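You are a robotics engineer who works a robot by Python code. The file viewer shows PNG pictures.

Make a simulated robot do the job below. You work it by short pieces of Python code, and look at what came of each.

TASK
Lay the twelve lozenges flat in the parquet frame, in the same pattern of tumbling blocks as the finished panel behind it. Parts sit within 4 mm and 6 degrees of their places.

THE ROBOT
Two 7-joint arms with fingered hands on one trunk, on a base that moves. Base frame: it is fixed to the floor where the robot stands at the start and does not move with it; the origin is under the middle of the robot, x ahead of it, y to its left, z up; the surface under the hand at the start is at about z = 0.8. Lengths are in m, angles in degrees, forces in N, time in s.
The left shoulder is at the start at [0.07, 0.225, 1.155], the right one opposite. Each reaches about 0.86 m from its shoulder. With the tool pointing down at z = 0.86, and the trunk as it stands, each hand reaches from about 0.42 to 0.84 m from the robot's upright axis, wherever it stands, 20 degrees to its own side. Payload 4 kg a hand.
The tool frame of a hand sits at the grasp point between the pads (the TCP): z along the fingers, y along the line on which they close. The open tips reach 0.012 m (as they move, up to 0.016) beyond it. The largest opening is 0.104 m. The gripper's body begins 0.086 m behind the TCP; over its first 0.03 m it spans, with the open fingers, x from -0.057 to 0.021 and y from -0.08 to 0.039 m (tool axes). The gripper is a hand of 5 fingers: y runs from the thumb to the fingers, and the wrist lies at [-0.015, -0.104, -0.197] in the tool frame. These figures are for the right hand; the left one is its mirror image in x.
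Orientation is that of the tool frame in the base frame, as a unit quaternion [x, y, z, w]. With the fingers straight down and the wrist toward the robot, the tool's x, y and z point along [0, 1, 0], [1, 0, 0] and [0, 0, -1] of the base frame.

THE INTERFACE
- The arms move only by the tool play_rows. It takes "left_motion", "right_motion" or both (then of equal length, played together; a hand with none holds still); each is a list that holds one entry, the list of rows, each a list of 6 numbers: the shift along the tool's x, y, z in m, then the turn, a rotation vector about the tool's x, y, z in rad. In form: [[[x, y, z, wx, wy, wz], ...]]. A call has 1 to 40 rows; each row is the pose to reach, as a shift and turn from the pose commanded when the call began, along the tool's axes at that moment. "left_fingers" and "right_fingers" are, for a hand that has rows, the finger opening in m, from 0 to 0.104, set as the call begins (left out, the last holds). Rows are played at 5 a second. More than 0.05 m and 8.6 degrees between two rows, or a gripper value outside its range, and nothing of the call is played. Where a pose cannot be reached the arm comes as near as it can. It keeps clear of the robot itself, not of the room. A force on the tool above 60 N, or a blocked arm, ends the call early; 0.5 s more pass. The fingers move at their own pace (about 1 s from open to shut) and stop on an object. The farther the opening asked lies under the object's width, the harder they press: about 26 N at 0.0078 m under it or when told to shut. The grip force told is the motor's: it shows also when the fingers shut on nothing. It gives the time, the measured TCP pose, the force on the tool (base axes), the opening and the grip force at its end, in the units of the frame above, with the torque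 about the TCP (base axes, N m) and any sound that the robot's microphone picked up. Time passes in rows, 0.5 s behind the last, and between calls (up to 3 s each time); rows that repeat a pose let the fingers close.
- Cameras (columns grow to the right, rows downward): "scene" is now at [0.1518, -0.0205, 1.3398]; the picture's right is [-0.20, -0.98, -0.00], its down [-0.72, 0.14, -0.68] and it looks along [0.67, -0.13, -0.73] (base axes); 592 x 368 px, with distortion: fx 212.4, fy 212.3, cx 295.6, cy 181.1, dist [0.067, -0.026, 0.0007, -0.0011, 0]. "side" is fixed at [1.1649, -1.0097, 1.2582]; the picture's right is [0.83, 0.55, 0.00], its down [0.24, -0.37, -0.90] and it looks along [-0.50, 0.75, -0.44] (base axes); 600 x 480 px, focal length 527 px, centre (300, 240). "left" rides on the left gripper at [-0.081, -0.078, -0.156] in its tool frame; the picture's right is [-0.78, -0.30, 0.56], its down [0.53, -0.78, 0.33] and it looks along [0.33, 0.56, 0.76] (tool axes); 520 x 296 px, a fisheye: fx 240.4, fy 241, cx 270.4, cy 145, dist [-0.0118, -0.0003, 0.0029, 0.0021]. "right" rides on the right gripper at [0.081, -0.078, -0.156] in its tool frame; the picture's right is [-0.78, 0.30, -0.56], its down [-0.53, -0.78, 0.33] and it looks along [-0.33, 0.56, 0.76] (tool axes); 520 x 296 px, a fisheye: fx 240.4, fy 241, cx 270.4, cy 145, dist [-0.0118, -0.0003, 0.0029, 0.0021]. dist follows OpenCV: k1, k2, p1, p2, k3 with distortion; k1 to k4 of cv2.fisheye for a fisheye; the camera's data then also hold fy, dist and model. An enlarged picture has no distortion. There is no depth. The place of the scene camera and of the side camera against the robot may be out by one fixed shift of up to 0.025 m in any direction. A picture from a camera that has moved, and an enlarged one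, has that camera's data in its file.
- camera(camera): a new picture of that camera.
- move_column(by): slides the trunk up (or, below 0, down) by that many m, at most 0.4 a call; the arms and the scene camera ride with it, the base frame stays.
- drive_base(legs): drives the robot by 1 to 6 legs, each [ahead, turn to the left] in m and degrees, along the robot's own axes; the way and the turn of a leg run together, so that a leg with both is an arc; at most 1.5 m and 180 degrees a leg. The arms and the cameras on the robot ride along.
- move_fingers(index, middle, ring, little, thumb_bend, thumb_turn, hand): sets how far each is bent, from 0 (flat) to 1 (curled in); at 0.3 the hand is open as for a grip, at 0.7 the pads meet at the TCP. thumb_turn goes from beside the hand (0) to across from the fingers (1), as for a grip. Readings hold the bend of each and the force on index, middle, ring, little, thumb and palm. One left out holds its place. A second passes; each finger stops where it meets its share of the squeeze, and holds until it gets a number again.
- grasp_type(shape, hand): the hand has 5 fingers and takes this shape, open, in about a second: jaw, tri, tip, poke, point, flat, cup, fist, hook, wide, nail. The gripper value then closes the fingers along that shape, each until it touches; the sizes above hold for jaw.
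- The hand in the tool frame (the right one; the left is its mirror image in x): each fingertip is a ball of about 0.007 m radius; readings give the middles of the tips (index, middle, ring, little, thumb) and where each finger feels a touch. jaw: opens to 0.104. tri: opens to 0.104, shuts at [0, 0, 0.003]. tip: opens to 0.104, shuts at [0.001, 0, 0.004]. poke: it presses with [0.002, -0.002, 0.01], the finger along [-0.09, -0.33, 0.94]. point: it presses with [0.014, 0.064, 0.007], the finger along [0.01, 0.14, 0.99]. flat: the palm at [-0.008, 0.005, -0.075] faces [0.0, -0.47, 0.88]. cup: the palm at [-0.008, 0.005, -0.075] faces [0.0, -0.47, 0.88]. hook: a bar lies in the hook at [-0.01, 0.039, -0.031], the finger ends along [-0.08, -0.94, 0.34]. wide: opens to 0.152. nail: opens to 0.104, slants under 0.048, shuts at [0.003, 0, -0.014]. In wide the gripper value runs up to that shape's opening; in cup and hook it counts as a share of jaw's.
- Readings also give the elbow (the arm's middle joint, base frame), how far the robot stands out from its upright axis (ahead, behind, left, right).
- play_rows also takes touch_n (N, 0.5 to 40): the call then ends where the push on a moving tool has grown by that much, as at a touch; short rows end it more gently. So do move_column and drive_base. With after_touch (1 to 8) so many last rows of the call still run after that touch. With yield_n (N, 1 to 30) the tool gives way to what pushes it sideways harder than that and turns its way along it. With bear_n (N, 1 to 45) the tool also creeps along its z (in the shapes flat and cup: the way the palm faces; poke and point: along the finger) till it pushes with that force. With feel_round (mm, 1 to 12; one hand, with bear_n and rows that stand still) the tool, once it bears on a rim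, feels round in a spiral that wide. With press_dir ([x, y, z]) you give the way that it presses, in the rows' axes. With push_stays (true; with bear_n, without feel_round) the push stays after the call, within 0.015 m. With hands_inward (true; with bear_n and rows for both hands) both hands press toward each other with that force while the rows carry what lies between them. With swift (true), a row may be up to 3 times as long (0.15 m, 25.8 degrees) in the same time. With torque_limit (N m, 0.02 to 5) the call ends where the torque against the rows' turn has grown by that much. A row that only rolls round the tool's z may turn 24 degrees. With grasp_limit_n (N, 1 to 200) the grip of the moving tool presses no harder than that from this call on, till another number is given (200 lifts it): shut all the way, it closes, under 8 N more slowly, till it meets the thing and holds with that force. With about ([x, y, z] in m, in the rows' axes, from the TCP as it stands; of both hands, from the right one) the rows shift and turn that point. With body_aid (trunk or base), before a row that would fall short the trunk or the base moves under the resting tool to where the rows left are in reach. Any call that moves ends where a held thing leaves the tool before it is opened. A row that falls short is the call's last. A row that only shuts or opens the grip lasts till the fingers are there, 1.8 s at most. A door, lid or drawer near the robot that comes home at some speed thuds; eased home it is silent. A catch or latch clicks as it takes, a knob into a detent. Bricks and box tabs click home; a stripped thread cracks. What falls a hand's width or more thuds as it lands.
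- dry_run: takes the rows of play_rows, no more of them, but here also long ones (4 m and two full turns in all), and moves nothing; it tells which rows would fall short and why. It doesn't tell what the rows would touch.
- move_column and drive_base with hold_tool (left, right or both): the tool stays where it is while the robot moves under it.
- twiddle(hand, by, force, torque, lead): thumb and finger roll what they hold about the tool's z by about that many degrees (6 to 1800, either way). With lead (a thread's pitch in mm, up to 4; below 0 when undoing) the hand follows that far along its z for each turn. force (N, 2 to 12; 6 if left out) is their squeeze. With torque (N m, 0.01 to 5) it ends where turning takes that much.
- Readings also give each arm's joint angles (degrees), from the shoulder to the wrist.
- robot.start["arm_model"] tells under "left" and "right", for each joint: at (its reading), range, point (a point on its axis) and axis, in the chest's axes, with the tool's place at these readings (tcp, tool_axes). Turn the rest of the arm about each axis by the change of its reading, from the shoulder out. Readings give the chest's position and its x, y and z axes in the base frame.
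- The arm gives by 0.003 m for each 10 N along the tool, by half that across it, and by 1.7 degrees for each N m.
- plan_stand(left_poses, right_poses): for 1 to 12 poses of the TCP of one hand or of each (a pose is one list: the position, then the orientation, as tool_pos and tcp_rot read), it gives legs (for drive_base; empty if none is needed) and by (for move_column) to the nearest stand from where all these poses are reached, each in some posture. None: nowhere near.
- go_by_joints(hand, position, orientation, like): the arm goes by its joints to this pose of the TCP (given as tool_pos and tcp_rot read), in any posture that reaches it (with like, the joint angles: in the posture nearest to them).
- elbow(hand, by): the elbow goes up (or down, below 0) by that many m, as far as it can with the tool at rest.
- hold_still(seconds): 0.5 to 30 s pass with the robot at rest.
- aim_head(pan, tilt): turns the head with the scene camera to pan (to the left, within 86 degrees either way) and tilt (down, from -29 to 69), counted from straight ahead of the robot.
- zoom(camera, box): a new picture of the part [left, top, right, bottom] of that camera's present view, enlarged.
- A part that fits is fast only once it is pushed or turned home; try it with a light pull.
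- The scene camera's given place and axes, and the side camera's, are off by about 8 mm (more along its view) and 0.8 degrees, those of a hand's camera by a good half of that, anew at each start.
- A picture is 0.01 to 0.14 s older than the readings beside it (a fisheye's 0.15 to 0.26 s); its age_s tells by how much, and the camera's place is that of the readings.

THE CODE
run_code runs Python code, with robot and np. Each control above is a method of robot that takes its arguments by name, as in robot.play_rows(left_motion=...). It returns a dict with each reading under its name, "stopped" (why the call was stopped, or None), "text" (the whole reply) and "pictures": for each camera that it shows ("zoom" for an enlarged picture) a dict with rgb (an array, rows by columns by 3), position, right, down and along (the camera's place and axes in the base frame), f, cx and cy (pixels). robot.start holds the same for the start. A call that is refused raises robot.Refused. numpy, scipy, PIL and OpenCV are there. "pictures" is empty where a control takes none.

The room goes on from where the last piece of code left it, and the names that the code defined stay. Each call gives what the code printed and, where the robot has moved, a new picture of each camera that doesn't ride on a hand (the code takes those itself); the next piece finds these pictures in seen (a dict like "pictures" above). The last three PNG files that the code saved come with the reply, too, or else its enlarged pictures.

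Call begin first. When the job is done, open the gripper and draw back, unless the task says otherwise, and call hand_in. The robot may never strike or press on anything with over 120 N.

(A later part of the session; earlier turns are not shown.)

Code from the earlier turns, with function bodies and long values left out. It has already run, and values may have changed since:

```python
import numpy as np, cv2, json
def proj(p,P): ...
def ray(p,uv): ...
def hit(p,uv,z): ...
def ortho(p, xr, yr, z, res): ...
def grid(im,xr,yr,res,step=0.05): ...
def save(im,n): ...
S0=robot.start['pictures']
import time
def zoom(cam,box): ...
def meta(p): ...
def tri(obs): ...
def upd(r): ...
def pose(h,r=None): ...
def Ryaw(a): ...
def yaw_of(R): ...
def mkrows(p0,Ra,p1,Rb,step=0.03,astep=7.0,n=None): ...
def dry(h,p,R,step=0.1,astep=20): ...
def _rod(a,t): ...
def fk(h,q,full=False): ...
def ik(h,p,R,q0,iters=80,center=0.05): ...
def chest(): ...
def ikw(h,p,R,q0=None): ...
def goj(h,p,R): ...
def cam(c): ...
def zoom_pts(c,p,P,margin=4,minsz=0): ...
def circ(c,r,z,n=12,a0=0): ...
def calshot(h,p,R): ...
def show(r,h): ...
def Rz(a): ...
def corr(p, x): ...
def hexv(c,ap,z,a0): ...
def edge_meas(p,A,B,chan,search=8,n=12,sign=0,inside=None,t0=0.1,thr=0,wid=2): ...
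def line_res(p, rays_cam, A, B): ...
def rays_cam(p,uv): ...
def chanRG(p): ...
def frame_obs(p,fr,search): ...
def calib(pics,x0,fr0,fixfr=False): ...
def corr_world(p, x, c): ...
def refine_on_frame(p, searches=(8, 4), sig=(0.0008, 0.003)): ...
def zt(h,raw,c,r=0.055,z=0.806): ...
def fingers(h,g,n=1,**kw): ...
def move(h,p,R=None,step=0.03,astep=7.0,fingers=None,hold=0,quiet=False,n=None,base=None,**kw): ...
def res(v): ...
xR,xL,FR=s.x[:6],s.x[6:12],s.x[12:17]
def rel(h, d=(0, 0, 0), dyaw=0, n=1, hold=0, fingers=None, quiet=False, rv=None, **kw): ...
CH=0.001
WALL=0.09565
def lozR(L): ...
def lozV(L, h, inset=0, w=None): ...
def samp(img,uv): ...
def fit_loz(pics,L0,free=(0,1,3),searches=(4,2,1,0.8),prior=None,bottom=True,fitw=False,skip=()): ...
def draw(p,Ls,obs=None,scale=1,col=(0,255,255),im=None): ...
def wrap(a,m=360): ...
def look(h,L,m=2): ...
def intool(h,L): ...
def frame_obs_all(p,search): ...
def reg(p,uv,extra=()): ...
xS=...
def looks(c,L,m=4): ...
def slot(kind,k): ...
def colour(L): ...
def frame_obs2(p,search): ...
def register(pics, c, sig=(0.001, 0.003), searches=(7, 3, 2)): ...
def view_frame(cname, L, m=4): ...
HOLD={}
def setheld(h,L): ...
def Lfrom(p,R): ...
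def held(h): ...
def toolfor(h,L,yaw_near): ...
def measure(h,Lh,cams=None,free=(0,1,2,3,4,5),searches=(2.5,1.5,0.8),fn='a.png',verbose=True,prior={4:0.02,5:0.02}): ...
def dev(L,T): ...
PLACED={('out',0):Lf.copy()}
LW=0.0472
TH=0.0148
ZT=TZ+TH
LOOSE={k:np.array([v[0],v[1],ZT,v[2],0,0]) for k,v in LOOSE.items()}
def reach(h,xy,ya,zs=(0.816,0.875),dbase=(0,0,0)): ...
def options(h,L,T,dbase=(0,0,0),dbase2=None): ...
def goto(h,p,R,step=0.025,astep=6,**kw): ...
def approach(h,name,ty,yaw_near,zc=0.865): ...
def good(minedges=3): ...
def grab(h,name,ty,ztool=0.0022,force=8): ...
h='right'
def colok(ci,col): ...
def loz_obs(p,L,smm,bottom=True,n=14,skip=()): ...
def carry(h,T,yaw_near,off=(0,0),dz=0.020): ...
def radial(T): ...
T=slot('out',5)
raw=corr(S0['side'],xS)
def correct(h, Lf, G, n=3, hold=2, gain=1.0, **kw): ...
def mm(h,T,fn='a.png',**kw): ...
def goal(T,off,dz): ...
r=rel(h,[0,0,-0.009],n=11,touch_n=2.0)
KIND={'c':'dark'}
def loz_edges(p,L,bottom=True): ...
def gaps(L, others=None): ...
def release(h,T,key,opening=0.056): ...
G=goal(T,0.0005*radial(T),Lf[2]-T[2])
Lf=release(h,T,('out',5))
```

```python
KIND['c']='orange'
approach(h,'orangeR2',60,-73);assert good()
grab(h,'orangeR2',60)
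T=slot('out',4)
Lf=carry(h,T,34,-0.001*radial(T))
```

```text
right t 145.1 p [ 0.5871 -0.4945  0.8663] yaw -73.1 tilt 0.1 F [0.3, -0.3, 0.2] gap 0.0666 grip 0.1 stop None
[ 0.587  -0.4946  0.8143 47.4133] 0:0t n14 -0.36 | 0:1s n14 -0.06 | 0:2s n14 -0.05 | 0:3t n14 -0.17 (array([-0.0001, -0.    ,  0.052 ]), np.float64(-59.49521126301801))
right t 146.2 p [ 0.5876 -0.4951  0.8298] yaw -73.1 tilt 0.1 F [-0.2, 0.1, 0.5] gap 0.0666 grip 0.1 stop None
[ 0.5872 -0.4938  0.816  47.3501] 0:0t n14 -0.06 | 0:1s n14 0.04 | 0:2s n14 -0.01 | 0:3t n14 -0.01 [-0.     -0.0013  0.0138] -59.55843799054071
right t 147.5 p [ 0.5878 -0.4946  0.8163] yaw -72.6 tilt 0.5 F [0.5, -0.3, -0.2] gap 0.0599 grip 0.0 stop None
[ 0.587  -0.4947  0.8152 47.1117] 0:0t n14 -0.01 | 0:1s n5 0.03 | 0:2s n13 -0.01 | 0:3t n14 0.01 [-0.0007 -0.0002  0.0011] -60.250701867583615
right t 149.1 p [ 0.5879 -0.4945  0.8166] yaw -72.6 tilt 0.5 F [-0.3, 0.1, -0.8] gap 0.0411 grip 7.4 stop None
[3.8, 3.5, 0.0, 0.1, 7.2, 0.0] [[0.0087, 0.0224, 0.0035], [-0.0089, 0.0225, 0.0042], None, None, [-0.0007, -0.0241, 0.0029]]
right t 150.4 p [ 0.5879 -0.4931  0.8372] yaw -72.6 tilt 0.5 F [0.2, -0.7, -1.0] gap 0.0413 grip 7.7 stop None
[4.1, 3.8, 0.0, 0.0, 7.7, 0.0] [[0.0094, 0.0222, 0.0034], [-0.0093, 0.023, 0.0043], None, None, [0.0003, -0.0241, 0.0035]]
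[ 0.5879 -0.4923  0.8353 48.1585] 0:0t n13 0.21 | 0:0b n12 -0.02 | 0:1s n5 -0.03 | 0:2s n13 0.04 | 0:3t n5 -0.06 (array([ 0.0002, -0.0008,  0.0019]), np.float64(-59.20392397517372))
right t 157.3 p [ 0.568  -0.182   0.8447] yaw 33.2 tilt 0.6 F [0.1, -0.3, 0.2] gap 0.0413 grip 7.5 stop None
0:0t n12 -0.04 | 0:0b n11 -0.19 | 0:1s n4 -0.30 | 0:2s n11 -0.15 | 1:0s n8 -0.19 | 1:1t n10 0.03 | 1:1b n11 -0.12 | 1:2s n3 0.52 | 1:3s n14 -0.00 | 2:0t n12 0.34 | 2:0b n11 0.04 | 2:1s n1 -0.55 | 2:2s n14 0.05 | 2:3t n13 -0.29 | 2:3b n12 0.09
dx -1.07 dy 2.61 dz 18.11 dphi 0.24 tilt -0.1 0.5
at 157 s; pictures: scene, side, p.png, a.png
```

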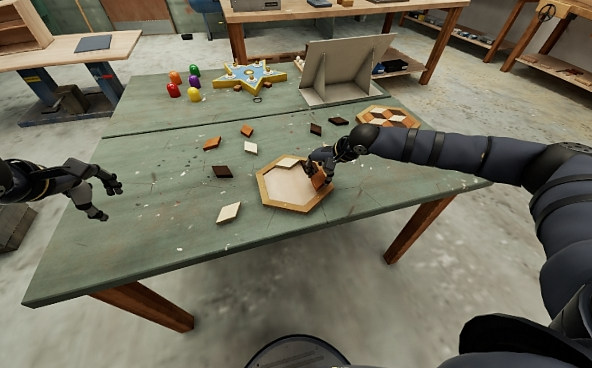

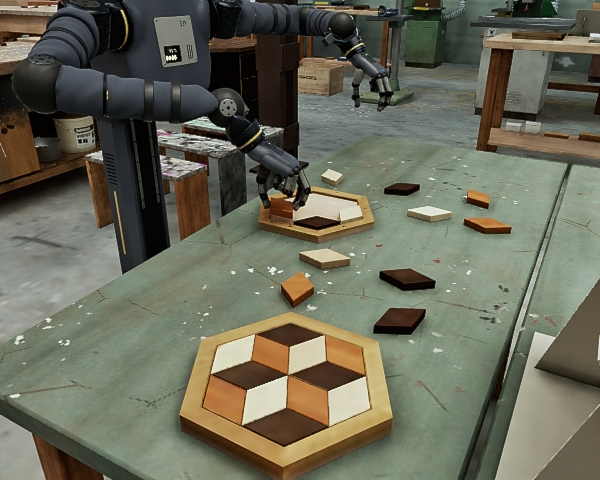

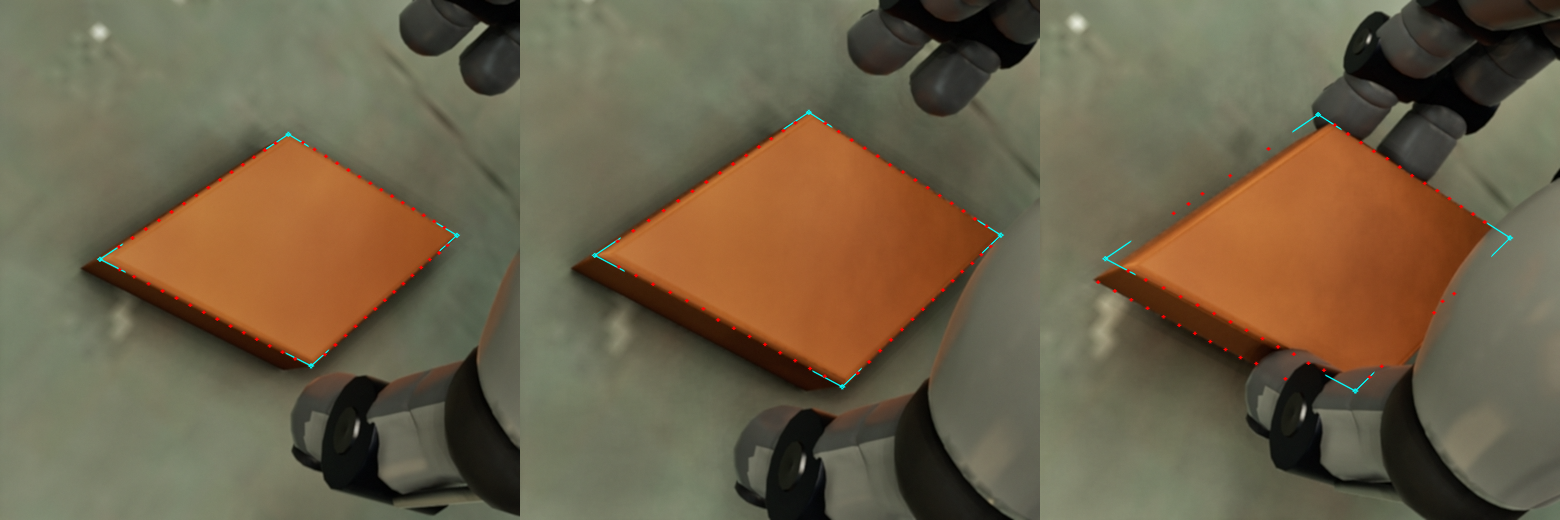

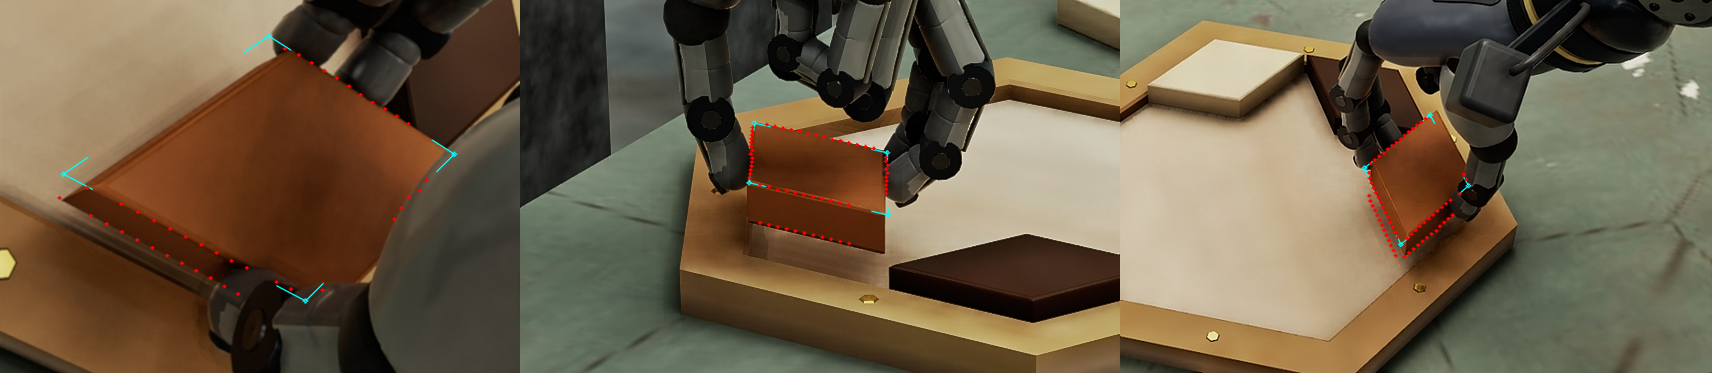

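```python
def coarse(pics,L0,rxy=0.005,rz=0.002,rphi=2.0,bottom=True):
    L0=np.array(list(L0)+[0]*(6-len(L0)),float)
    gx=np.arange(-rxy,rxy+1e-6,0.0005);gz=np.arange(-rz,rz+1e-6,0.0005) if rz else np.zeros(1);gp=np.arange(-rphi,rphi+1e-6,1.0)
    G=np.stack(np.meshgrid(gx,gx,gz,gp,indexing='ij'),-1).reshape(-1,4);S=np.zeros(len(G))
    for p in pics:
        f=p.setdefault('_f',np.sqrt(p['rgb'].astype(float))*16);c=L0[:3]
        pxmm=np.linalg.norm(proj(p,c)[0]-proj(p,c+0.001*p['right'])[0]);sg=max(1.0,0.3*pxmm)
        fb=cv2.GaussianBlur(f,(0,0),sg);Gx=np.gradient(fb,axis=1)*sg;Gy=np.gradient(fb,axis=0)*sg;H,W=f.shape[:2]
        for i,kind,hh,ins in loz_edges(p,L0,bottom):
            ts=np.linspace(0.06,0.94,12)[:,None]
            def pts(L):
                V=lozV(L,hh,ins);return proj(p,V[i]+ts*(V[(i+1)%4]-V[i]))
            u0=pts(L0);J=np.stack([(pts(L0+np.eye(6)[k]*e)-u0)/e for k,e in enumerate((1e-4,1e-4,1e-4,0.1))],-1)
            t=u0[-1]-u0[0];ln=np.linalg.norm(t);t/=ln;n=np.array([-t[1],t[0]])
            M=np.linalg.norm(Gx*n[0]+Gy*n[1],axis=2)-np.linalg.norm(Gx*t[0]+Gy*t[1],axis=2)
            M=np.tanh(np.maximum(M,0)/8)
            U=np.rint(u0[None]+np.einsum('sij,gj->gsi',J,G)).astype(int)
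            S+=M[np.clip(U[...,1],0,H-1),np.clip(U[...,0],0,W-1)].sum(1)*(1 if kind=='sil' else 0.8)
    k=S.argmax();L=L0.copy();L[:4]+=G[k];coarse.d=G[k];return L
def measure(h,Lh,cams=None,free=(0,1,2,3,4,5),searches=(1.2,0.8,0.7),fn='a.png',verbose=True,prior={4:0.02,5:0.02},rxy=0.004,rz=0.002,P3=None):
    if P3 is None:
        P3=[]
        for c_ in cams or (h,'side','scene'):
            P3.append(view_frame(c_,Lh))
            if verbose>1 or (verbose and c_==h):print(c_,register.info)
    Lc=coarse(P3,Lh,rxy,rz)
    Lf=fit_loz(P3,Lc,free=free,searches=searches,prior={k:v for k,v in prior.items() if k in free})
    if verbose:print(coarse.d*[1e3,1e3,1e3,1],fit_loz.info)
    if fn:
        ims=[draw(p_,[Lf],o) for p_,o in zip(P3,fit_loz.O)]
        save(np.hstack([cv2.resize(i,(int(i.shape[1]*440/i.shape[0]),440),interpolation=cv2.INTER_AREA) for i in ims]),fn)
    measure.P=P3
    return Lf
t0=time.time()
Lf=measure(h,held(h),verbose=2);print(dev(Lf,T),time.time()-t0)
big=view_frame(h,Lf);save(draw(view_frame.raw,[Lf],scale=2),'b.png')
```

```text
right x [ 0.4 -2.1  0.4  0.3 -1.  -1. ] n [[(0, 20), (1, 20), (2, 20), (3, 20), (5, 10)], [(0, 20), (1, 20), (2, 20), (3, 20), (5, 10)], [(3, 9)]] rms 0.15
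side x [-0.  -0.1  0.1  0.1  0.  -0. ] n [[(0, 20), (1, 20), (2, 7), (3, 14), (4, 20), (5, 20)], [(1, 7), (2, 6), (3, 14), (4, 20), (5, 4)]] rms 0.04
scene x [ 0.3 -0.2 -0.3  0.  -0.1 -0.2] n [[(0, 20), (2, 20), (3, 20), (4, 3), (5, 14)], [(0, 9), (2, 12), (3, 19), (4, 3), (5, 14)]] rms 0.04
[ 1.5 -3.5  2.   0. ] 0:0t n12 0.05 | 0:0b n11 0.00 | 0:1s n4 -0.18 | 0:2s n9 0.12 | 0:3t n14 -0.15 | 1:0s n14 0.12 | 1:1t n11 0.03 | 1:1b n11 -0.04 | 1:2s n10 0.02 | 1:3s n14 -0.07 | 2:0t n10 0.21 | 2:0b n10 -0.07 | 2:1s n11 0.02 | 2:2s n10 0.08 | 2:3t n1 0.66 | 2:3b n14 0.08
dx 0.40 dy -1.03 dz 19.89 dphi -0.26 tilt -0.4 0.5 8.421801567077637
at 157 s; pictures: a.png, b.png
```

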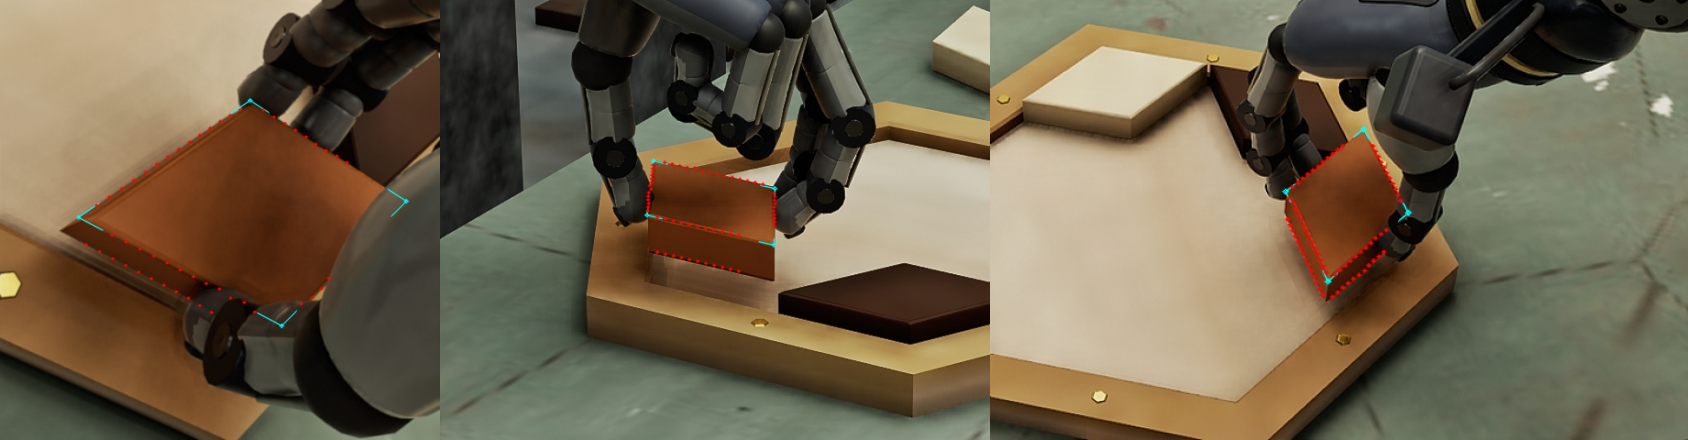

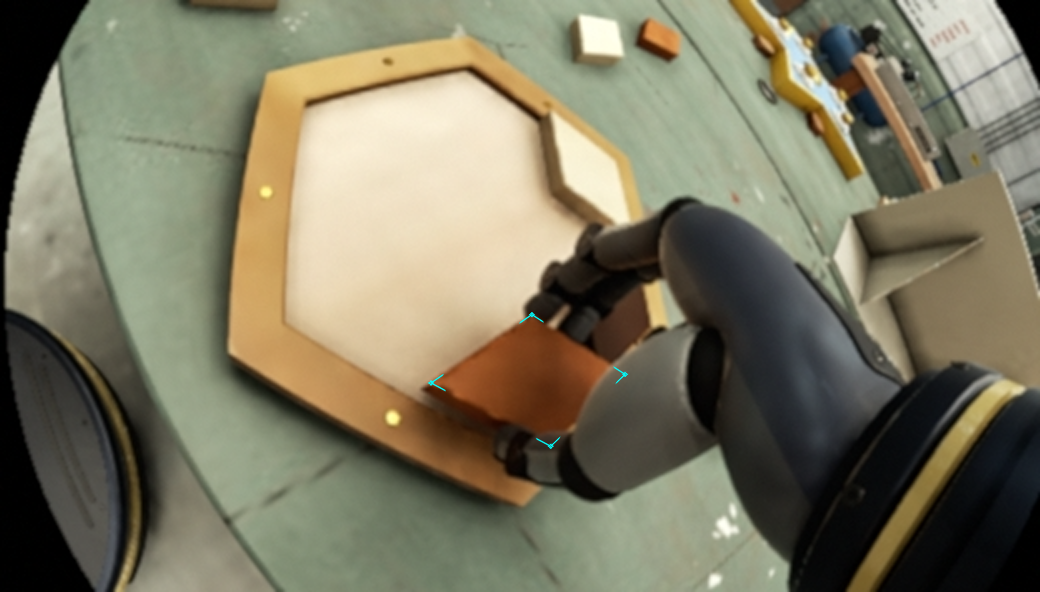

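```python
def loz_edges(p,L,bottom=True):
    out=[];V=lozV(L,CH);up=lozR(L).apply([0,0,1])
    for i in range(4):
        A,B=V[i],V[(i+1)%4];t=(B-A)/np.linalg.norm(B-A);n=np.cross(t,up)
        v=p['position']-(A+B)/2;ang=np.degrees(np.arctan2(v@n,v@up))
        if ang<0.5: out.append((i,'sil',CH if ang>-45 else 0,0 if ang>-45 else CH))
        elif ang<9 and bottom: out.append((i,'low',0.0147,0))
        else:
            out.append((i,'top',0.0008,0.0002) if KIND['c']=='cream' else (i,'top',0.0006,0.00035))
            if bottom: out.append((i,'bot',0.0147,0))
    return out
def hidden(p,M,c):
    d=p['position']-M;d/=np.linalg.norm(d);pts=M+d*np.linspace(0.0005,0.05,60)[:,None]
    an=np.radians(FR[3]+30+60*np.arange(6));ap=((pts[:,:2]-FR[:2])@np.stack([np.cos(an),np.sin(an)])).max(1)
    if ((ap>WALL-0.001)&(ap<FR[4])&(pts[:,2]<FR[2]+0.001)).any(): return True
    for Q in PLACED.values():
        if np.linalg.norm(Q[:2]-c[:2])<0.01: continue
        an=np.radians(Q[3]+np.array([60,120]));ap=np.abs((pts[:,:2]-Q[:2])@np.stack([np.cos(an),np.sin(an)])).max(1)
        if ((ap<LW/2+0.001)&(pts[:,2]<Q[2]+0.001)).any(): return True
    return False
_le=loz_edges
def loz_edges(p,L,bottom=True):
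    out=[]
    for i,kind,hh,ins in _le(p,L,bottom):
        if kind in('low','bot'):
            V=lozV(L,hh,ins)
            if hidden(p,(V[i]+V[(i+1)%4])/2,np.asarray(L[:3])):
                if kind=='low': out.append((i,'top',0.0009,0.0001))
                continue
        out.append((i,kind,hh,ins))
    return out
def loz_obs(p,L,smm,bottom=True,n=14,skip=()):
    f=p.setdefault('_f',np.sqrt(p['rgb'].astype(float))*16)
    c=np.asarray(L[:3]);pxmm=np.linalg.norm(proj(p,c)[0]-proj(p,c+0.001*p['right'])[0])
    g=np.vstack([lozV(L,0,ins)[[0,1,2,3]] for ins in(0.006,0.012,0.018)]+[(lozV(L,0,ins)+np.roll(lozV(L,0,ins),1,0))/2 for ins in(0.006,0.012,0.018)])
    cs=samp(f,proj(p,g));sat=(cs[:,0]-cs[:,2])/(cs.sum(1)+1e-6)
    m=(sat>0.015)&(cs.sum(1)>130)
    if m.sum()<4: return []
    col=np.median(cs[m],0)   # leave out grey fingers
    obs=[]
    for i,kind,h,ins in loz_edges(p,L,bottom):
        if (i,kind) in skip: continue
        V=lozV(L,h,ins);A,B=V[i],V[(i+1)%4]
        s=max(2.0,smm*pxmm)
        uv=edge_meas(p,A,B,f,s,n=n,inside=c,thr=2.0,t0=0.08,wid=2)
        if len(uv)==0: continue
        d=ray(p,uv);t=(B-A)/np.linalg.norm(B-A)
        w0=p['position']-A;b=d@t;tt=((w0@t)-b*(d@w0))/(1-b*b)/np.linalg.norm(B-A)
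        Vi=lozV(L,0,0.002+smm/1000*0.7);Pi=Vi[i]+np.clip(tt,0,1)[:,None]*(Vi[(i+1)%4]-Vi[i])
        ok=colok(samp(f,proj(p,Pi)),col)
        if ok.sum()>=2: obs.append((i,kind,h,ins,uv[ok],rays_cam(p,uv[ok])))
    return obs
def fit1(z,L,rxy=0.005,rz=0,free=(0,1,3),prior=None,rphi=3):
    Lc=coarse([z],L,rxy,rz,rphi)
    return fit_loz([z],Lc,free=free,searches=(1.2,0.8,0.7),prior=prior)
def lower_outer(h,Lf,T):
    correct(h,Lf,goal(T,-0.001*radial(T),0.016));Lf=mm(h,T,None,verbose=False)
    correct(h,Lf,goal(T,-0.0008*radial(T),0.0095),level=False,hold=0)
    r=rel(h,[0,0,-0.010],n=12,touch_n=2.0);print(r[h+'_finger forces'])
    Lf=mm(h,T,'b.png',verbose=False);print(gaps(Lf))
    assert Lf[2]-T[2]<0.0058
    correct(h,Lf,goal(T,0.0005*radial(T),Lf[2]-T[2]),level=False);Lf=mm(h,T);print(gaps(Lf))
    return Lf
setheld(h,Lf)
Lf=lower_outer(h,Lf,T)
```

```text
right t 158.4 p [ 0.5671 -0.182   0.8417] yaw 33.5 tilt 0.5 F [-0.1, -1.0, -0.2] gap 0.0416 grip 8.1 stop None
  -> dx 1.51 dy 0.61 dz 15.81 dphi -1.10 tilt 0.9 0.9
right t 159.5 p [ 0.5662 -0.1798  0.8372] yaw 34.6 tilt 0.4 F [-1.0, -0.5, 0.1] gap 0.0415 grip 7.6 stop None
right t 162.0 p [ 0.5673 -0.18    0.8297] yaw 34.3 tilt 0.4 F [0.7, 0.4, 0.6] gap 0.0421 grip 8.1 stop stopped in row 10 (right hand): the force on the tool changed by as much as was asked; the commanded pose now lies on the row's line, as far along as the tool got
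[3.9, 4.1, 0.1, 0.0, 8.8, 0.0]
  -> dx 1.20 dy 1.55 dz 3.08 dphi 1.08 tilt 1.1 -0.1
wall3 1.41/2.44, wall4 1.53/2.56
right t 163.1 p [ 0.5664 -0.1829  0.8291] yaw 33.5 tilt 0.3 F [0.0, 0.5, -0.2] gap 0.0421 grip 8.0 stop None
right x [ 0.4 -1.2  0.1  0.8  0.1 -0.8] n [[(0, 20), (1, 20), (2, 20), (3, 20), (5, 6)], [(0, 20), (1, 20), (2, 20), (3, 20), (5, 6)], [(3, 10)]] rms 0.13
[-0.5  1.   0.5  0. ] 0:0t n12 0.22 | 0:1s n3 0.19 | 0:2s n10 -0.02 | 0:3l n14 0.21 | 1:0s n14 0.29 | 1:1t n14 0.06 | 1:2s n14 0.08 | 1:3s n14 -0.01 | 2:0t n10 -0.06 | 2:1s n10 0.14 | 2:2s n8 0.30 | 2:3t n14 0.09 | 2:3b n14 -0.13
  -> dx -0.15 dy -0.46 dz 3.49 dphi 0.60 tilt 0.1 -0.3
wall3 -0.50/0.07, wall4 -0.28/0.29
at 163 s; pictures: scene, side, b.png, a.png
```

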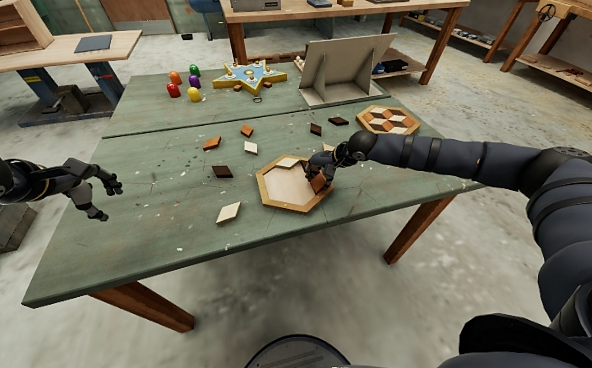

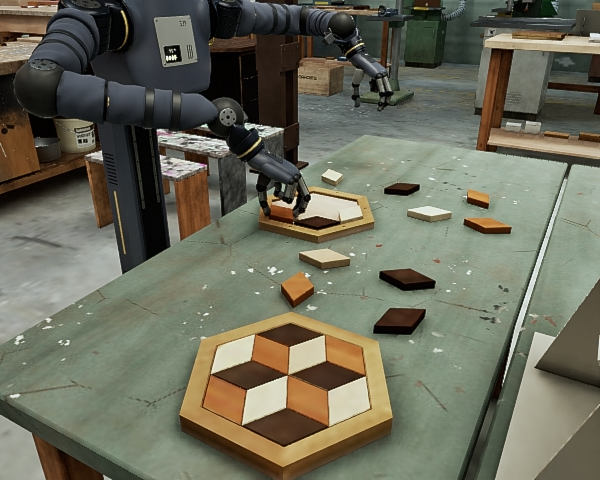

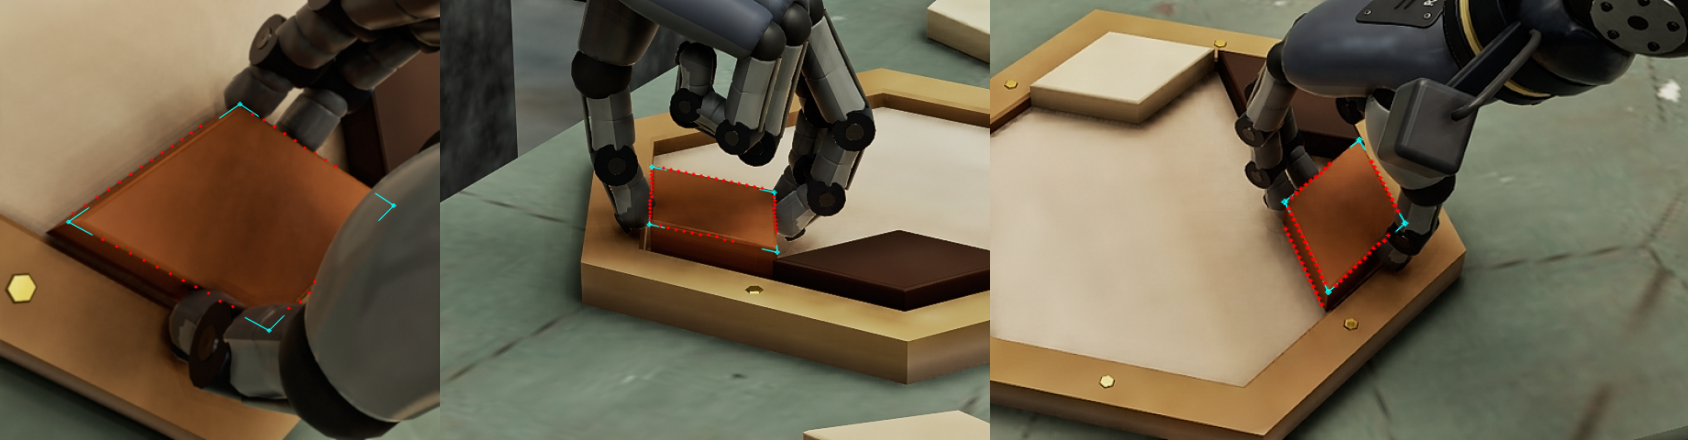

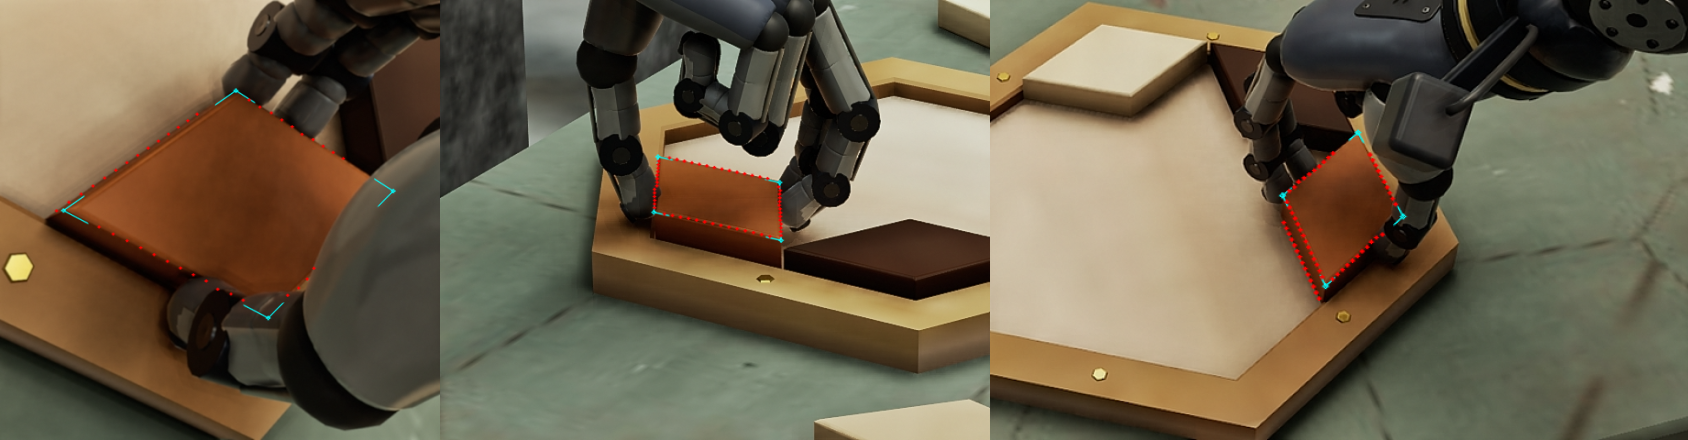

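```python
Lf=release(h,T,('out',4))
def approach(h,name,ty,yaw_near,zc=0.865):
    L=LOOSE[name].copy();ya=yaw_near+wrap(L[3]+ty-yaw_near,180)
    p,R=pose(h)
    if p[2]<0.87: rel(h,[0,0,0.88-p[2]],n=2,quiet=True)
    goto(h,[L[0],L[1],0.885],Ryaw(ya),fingers=0.068,quiet=True)
    move(h,[L[0],L[1],zc],Ryaw(ya),hold=2)
    z=look(h,L,8);L=fit1(z,L,0.009,rphi=5);print(L[:4],fit_loz.info,intool(h,L));i1=draw(z,[L],fit_loz.O[0])
    LOOSE[name]=L.copy();approach.im=[i1];save(i1,'p.png')
    return L
def grab(h,name,ty,ztool=0.0022,force=8):
    L=LOOSE[name].copy();ims=approach.im
    p,R=pose(h)
    rv=np.cross(R.apply([0,0,1]),[0,0,-1])
    rel(h,[L[0]-p[0],L[1]-p[1],0.830-p[2]],wrap(L[3]+ty-yaw_of(R),180),n=3,hold=2,rv=rv)
    z=look(h,L);L=fit1(z,L,0.003,free=(0,1,2,3),prior={2:0.0002},rphi=1);t,a_=intool(h,L);print(L[:4],fit_loz.info,t,a_);ims.append(draw(z,[L],fit_loz.O[0]))
    save(np.hstack(ims),'p.png')
    assert good() and abs(t[0])<0.005 and abs(t[1])<0.005 and abs(L[2]-ZT)<0.003
    p,R=pose(h)
    d=R.apply(t-[0,0,ztool])
    rel(h,d,wrap(L[3]+ty-yaw_of(R),180),n=4,hold=2,fingers=0.060)
    z=look(h,L);L=fit1(z,L,0.003,free=(0,1,2,3),prior={2:0.0002},rphi=1);t,a_=intool(h,L);print(L[:4],fit_loz.info,t,a_)
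    r=fingers(h,0.030,n=3,grasp_limit_n=force);show(r,h);print(r[h+'_finger forces'],r.get(h+'_touch'))
    assert 0.038<r[h+'_finger_gap']<0.050
    setheld(h,L)
    r=rel(h,[0,0,0.02],n=4,hold=2);print(r[h+'_finger forces'],r.get(h+'_touch'))
    L=held(h);z=look(h,L);L=fit1(z,L,0.004,free=(0,1,2,3),prior={2:0.0002});print(L[:4],fit_loz.info,intool(h,L));ims.append(draw(z,[L],fit_loz.O[0]))
    setheld(h,L);save(np.hstack(ims),'p.png')
def carry(h,T,yaw_near,off=(0,0),dz=0.021):
    p,R=pose(h);rel(h,[0,0,0.875-p[2]],n=3,quiet=True)
    p,R=toolfor(h,T+[off[0],off[1],0.047,0,0,0],yaw_near);goto(h,p,R,step=0.02,astep=5,quiet=True)
    p,R=toolfor(h,T+[off[0],off[1],dz,0,0,0],yaw_near);move(h,p,R,step=0.01,hold=2)
    Lf=measure(h,held(h),rxy=0.005,rz=0.003);print(dev(Lf,T));setheld(h,Lf);return Lf
approach(h,'orangeR1',60,-3);assert good()
grab(h,'orangeR1',60)
T=slot('out',1)
Lf=carry(h,T,34,-0.001*radial(T))
```

```text
right t 164.9 p [ 0.5664 -0.1829  0.829 ] yaw 33.5 tilt 0.3 F [0.7, 0.2, -0.1] gap 0.0559 grip 0.0 stop None
right x [ 0.1 -1.2 -0.8  1.3  0.5  0.8] n [[(0, 20), (1, 20), (2, 20), (3, 20), (5, 9)], [(0, 20), (1, 20), (2, 20), (3, 20), (5, 10)], [(3, 10)]] rms 0.16
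[ 0.5 -0.5  0.   0. ] 0:0t n13 -0.18 | 0:1s n11 -0.44 | 0:2s n14 0.03 | 0:3l n14 0.19 | 1:0s n14 0.34 | 1:1t n14 0.09 | 1:2s n14 -0.05 | 1:3s n14 -0.06 | 2:0t n14 -0.27 | 2:1s n13 0.04 | 2:2s n14 0.06 | 2:3t n14 -0.03 | 2:3b n14 -0.13
RESULT ('out', 4) dx 0.08 dy 0.07 dz 0.17 dphi 0.33 tilt 0.0 -0.0 wall3 0.19/0.50, wall4 0.30/0.61
right t 170.7 p [ 0.7475 -0.3979  0.8648] yaw -2.6 tilt 0.2 F [0.1, 0.3, -0.2] gap 0.0666 grip 0.1 stop None
[  0.7451  -0.3951   0.8143 116.1065] 0:0t n14 -0.22 | 0:0b n14 -0.10 | 0:1s n14 -0.03 | 0:2s n14 -0.15 | 0:3l n14 -0.19 (array([ 0.0027, -0.0027,  0.0505]), np.float64(-61.30063443350559))
right t 171.8 p [ 0.7451 -0.3923  0.8307] yaw -3.9 tilt 0.0 F [-0.5, -1.5, -1.0] gap 0.0666 grip 0.0 stop None
[  0.7459  -0.394    0.8143 116.0691] 0:0t n14 -0.09 | 0:0b n14 -0.01 | 0:1s n13 0.16 | 0:2s n14 -0.02 | 0:3l n14 0.14 [-0.0016  0.0009  0.0164] -60.04245030604079
right t 173.1 p [ 0.7454 -0.3955  0.8158] yaw -3.8 tilt 0.0 F [0.6, -0.1, 0.2] gap 0.0599 grip 0.0 stop None
[  0.7452  -0.394    0.8142 116.1026] 0:0t n14 -0.15 | 0:0b n14 0.01 | 0:1s n9 0.13 | 0:2s n13 -0.07 | 0:3l n14 0.15 [ 0.0015 -0.0003  0.0016] -60.08715503191172
right t 174.8 p [ 0.7455 -0.3956  0.8159] yaw -3.8 tilt 0.1 F [0.4, 0.5, 0.5] gap 0.0412 grip 7.8 stop None
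[4.1, 4.0, 0.0, 0.0, 7.9, 0.1] [[0.0093, 0.0221, 0.0039], [-0.0089, 0.0222, 0.004], None, None, [0.0004, -0.025, 0.0032]]
right t 176.2 p [ 0.7452 -0.3948  0.8364] yaw -3.8 tilt 0.1 F [0.2, 0.3, -0.5] gap 0.0412 grip 7.8 stop None
[4.1, 3.7, 0.0, 0.0, 7.9, 0.1] [[0.0094, 0.0227, 0.0038], [-0.008, 0.0219, 0.0046], None, None, [0.0001, -0.0255, 0.0034]]
[  0.7443  -0.393    0.8343 116.0775] 0:0t n13 0.18 | 0:0b n13 -0.06 | 0:1s n6 0.00 | 0:2s n13 0.03 | 0:3l n14 0.01 (array([ 0.0017, -0.001 ,  0.0021]), np.float64(-60.11228495655652))
right t 182.7 p [ 0.6409 -0.036   0.8488] yaw 34.1 tilt 0.2 F [-0.5, -0.2, -0.3] gap 0.0418 grip 8.3 stop None
right x [-0.1 -0.6 -0.1  3.4 -1.2  1.4] n [[(0, 6), (1, 20), (2, 9), (5, 11)], [(0, 6), (1, 20), (2, 13), (4, 8), (5, 15)], [(0, 3), (1, 9)]] rms 0.17
[ 1.  -2.   1.5  0. ] 0:0t n13 -0.11 | 0:0b n12 -0.07 | 0:1s n7 0.03 | 0:2s n11 0.16 | 0:3l n14 -0.04 | 1:0t n14 0.30 | 1:0b n14 0.16 | 1:1t n9 0.05 | 1:1b n9 -0.37 | 1:2s n9 0.17 | 1:3s n14 -0.00 | 2:0t n9 0.34 | 2:0b n11 -0.04 | 2:2s n11 -0.16 | 2:3l n13 0.01
dx 0.03 dy -1.25 dz 24.14 dphi 0.58 tilt 0.3 0.7
at 183 s; pictures: scene, side, c.png, p.png, a.png
```

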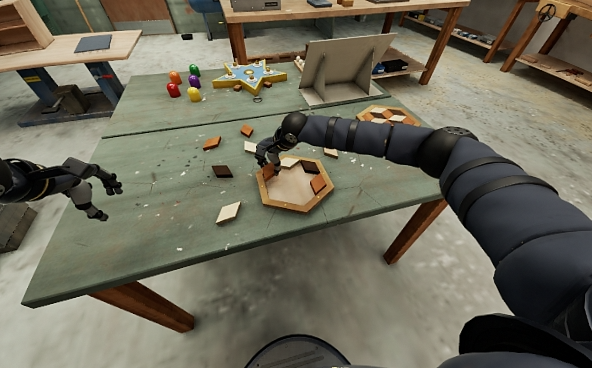

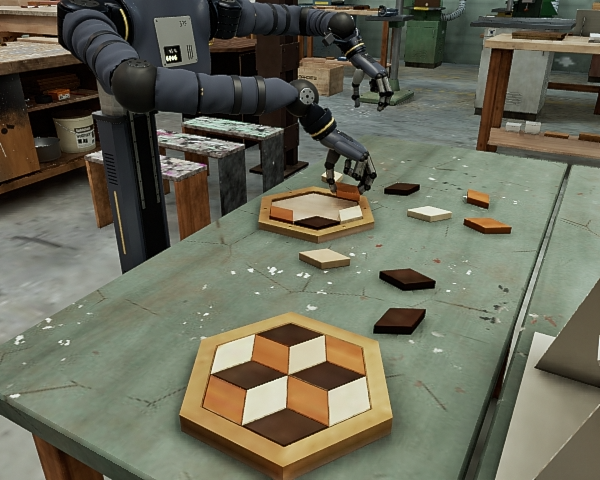

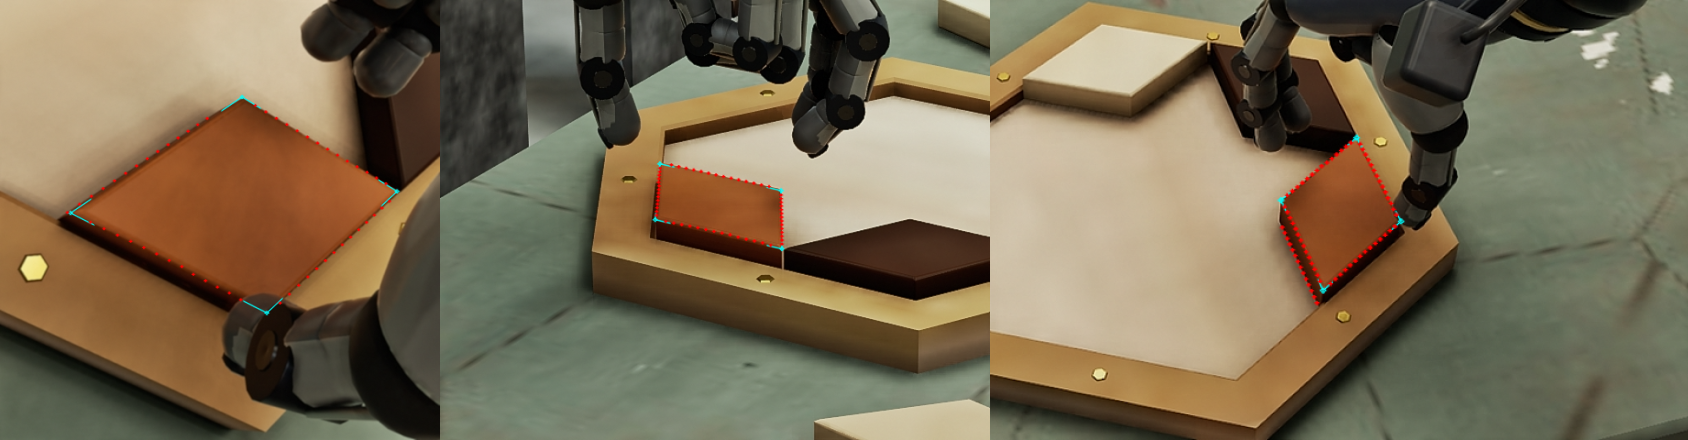

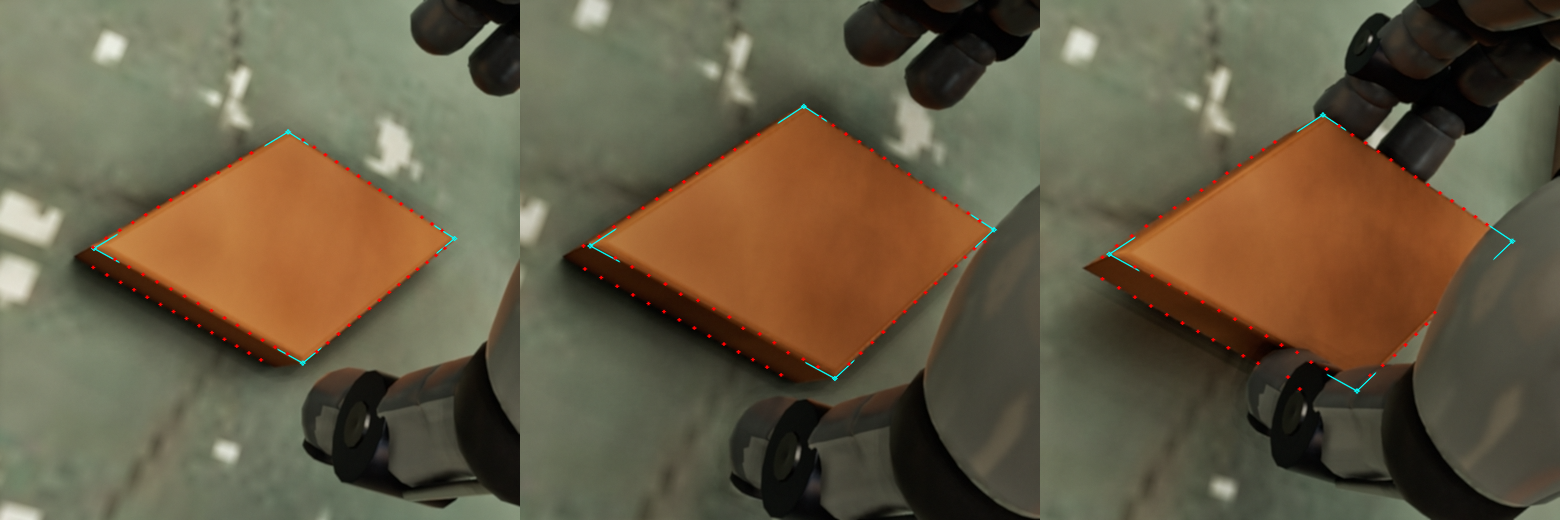

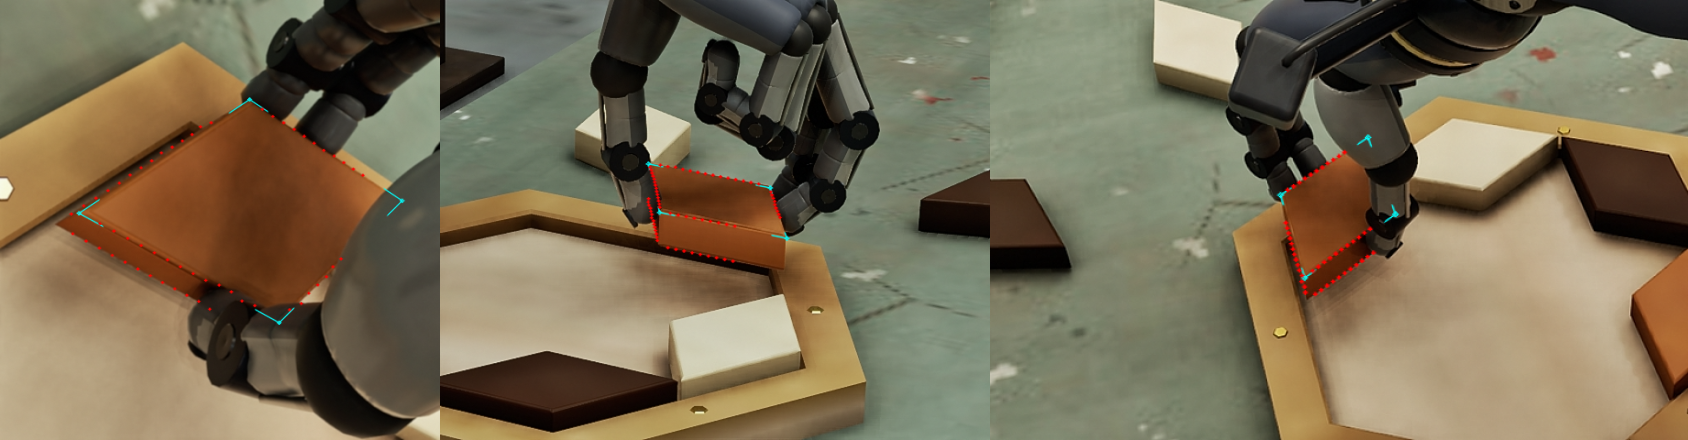

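```python
Lf=lower_outer(h,Lf,T)
assert np.linalg.norm(Lf[:2]-T[:2])<0.0013 and abs(wrap(Lf[3]-T[3],180))<1.3
Lf=release(h,T,('out',1))
```

```text
right t 184.0 p [ 0.6399 -0.0362  0.8406] yaw 33.7 tilt 0.4 F [0.5, 0.1, 0.2] gap 0.0418 grip 8.1 stop None
  -> dx 0.19 dy -1.02 dz 15.12 dphi -0.05 tilt 0.2 0.2
right t 184.9 p [ 0.6402 -0.036   0.8334] yaw 33.7 tilt 0.3 F [0.2, 0.0, -0.5] gap 0.0418 grip 8.0 stop None
right t 187.5 p [ 0.6408 -0.0362  0.828 ] yaw 33.7 tilt 0.4 F [-0.6, -0.7, 0.7] gap 0.0422 grip 7.7 stop stopped in row 11 (right hand): the force on the tool changed by as much as was asked; the commanded pose now lies on the row's line, as far along as the tool got
[5.2, 3.8, 0.0, 0.0, 7.9, 0.0]
  -> dx 0.26 dy -0.23 dz 3.89 dphi -0.28 tilt -0.5 -0.1
wall0 0.43/0.16, wall1 0.62/0.36
right t 188.6 p [ 0.6408 -0.0338  0.8282] yaw 34.2 tilt 0.4 F [0.6, -0.2, 0.4] gap 0.0422 grip 7.9 stop None
right x [ 0.3 -0.5 -0.2  1.8 -1.5  0.8] n [[(0, 5), (1, 20), (2, 8), (5, 12)], [(0, 5), (1, 20), (2, 11), (4, 7), (5, 16)], [(0, 5), (1, 10)]] rms 0.15
[-0.5 -2.5  0.   0. ] 0:0t n13 0.08 | 0:0b n12 -0.07 | 0:1s n7 -0.42 | 0:2s n11 0.08 | 0:3t n13 -0.06 | 1:0t n14 0.14 | 1:0b n14 0.19 | 1:1t n9 -0.03 | 1:1b n9 -0.24 | 1:2s n9 0.23 | 1:3s n14 -0.02 | 2:0t n9 0.27 | 2:0b n11 -0.17 | 2:2s n9 -0.06 | 2:3t n14 0.06
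  -> dx -0.45 dy 0.24 dz 3.58 dphi 0.39 tilt 0.4 -0.1
wall0 0.27/0.64, wall1 -0.05/0.32
right t 190.4 p [ 0.6408 -0.0339  0.8282] yaw 34.1 tilt 0.4 F [-0.4, -0.7, -0.2] gap 0.0572 grip 0.1 stop None
right x [ 1.  -0.5  0.2  1.5 -2.8  0.5] n [[(0, 13), (1, 20), (2, 9), (5, 11)], [(0, 13), (1, 20), (2, 13), (4, 8), (5, 14)], [(0, 12), (1, 10)]] rms 0.18
[-0.5 -1.   0.5  1. ] 0:0t n13 -0.04 | 0:0b n14 -0.11 | 0:1s n14 -0.03 | 0:2s n14 0.20 | 0:3t n14 0.08 | 1:0t n14 0.28 | 1:0b n14 0.11 | 1:1t n14 -0.03 | 1:2s n14 0.04 | 1:3s n14 -0.01 | 2:0t n14 0.11 | 2:0b n14 -0.27 | 2:1s n0 0.53 | 2:2s n14 -0.10 | 2:3t n14 -0.15
RESULT ('out', 1) dx -0.74 dy -0.72 dz 0.32 dphi 0.73 tilt -0.2 -0.1 wall0 0.81/1.50, wall1 0.81/1.50
at 192 s; pictures: scene, side, b.png, a.png, c.png
```

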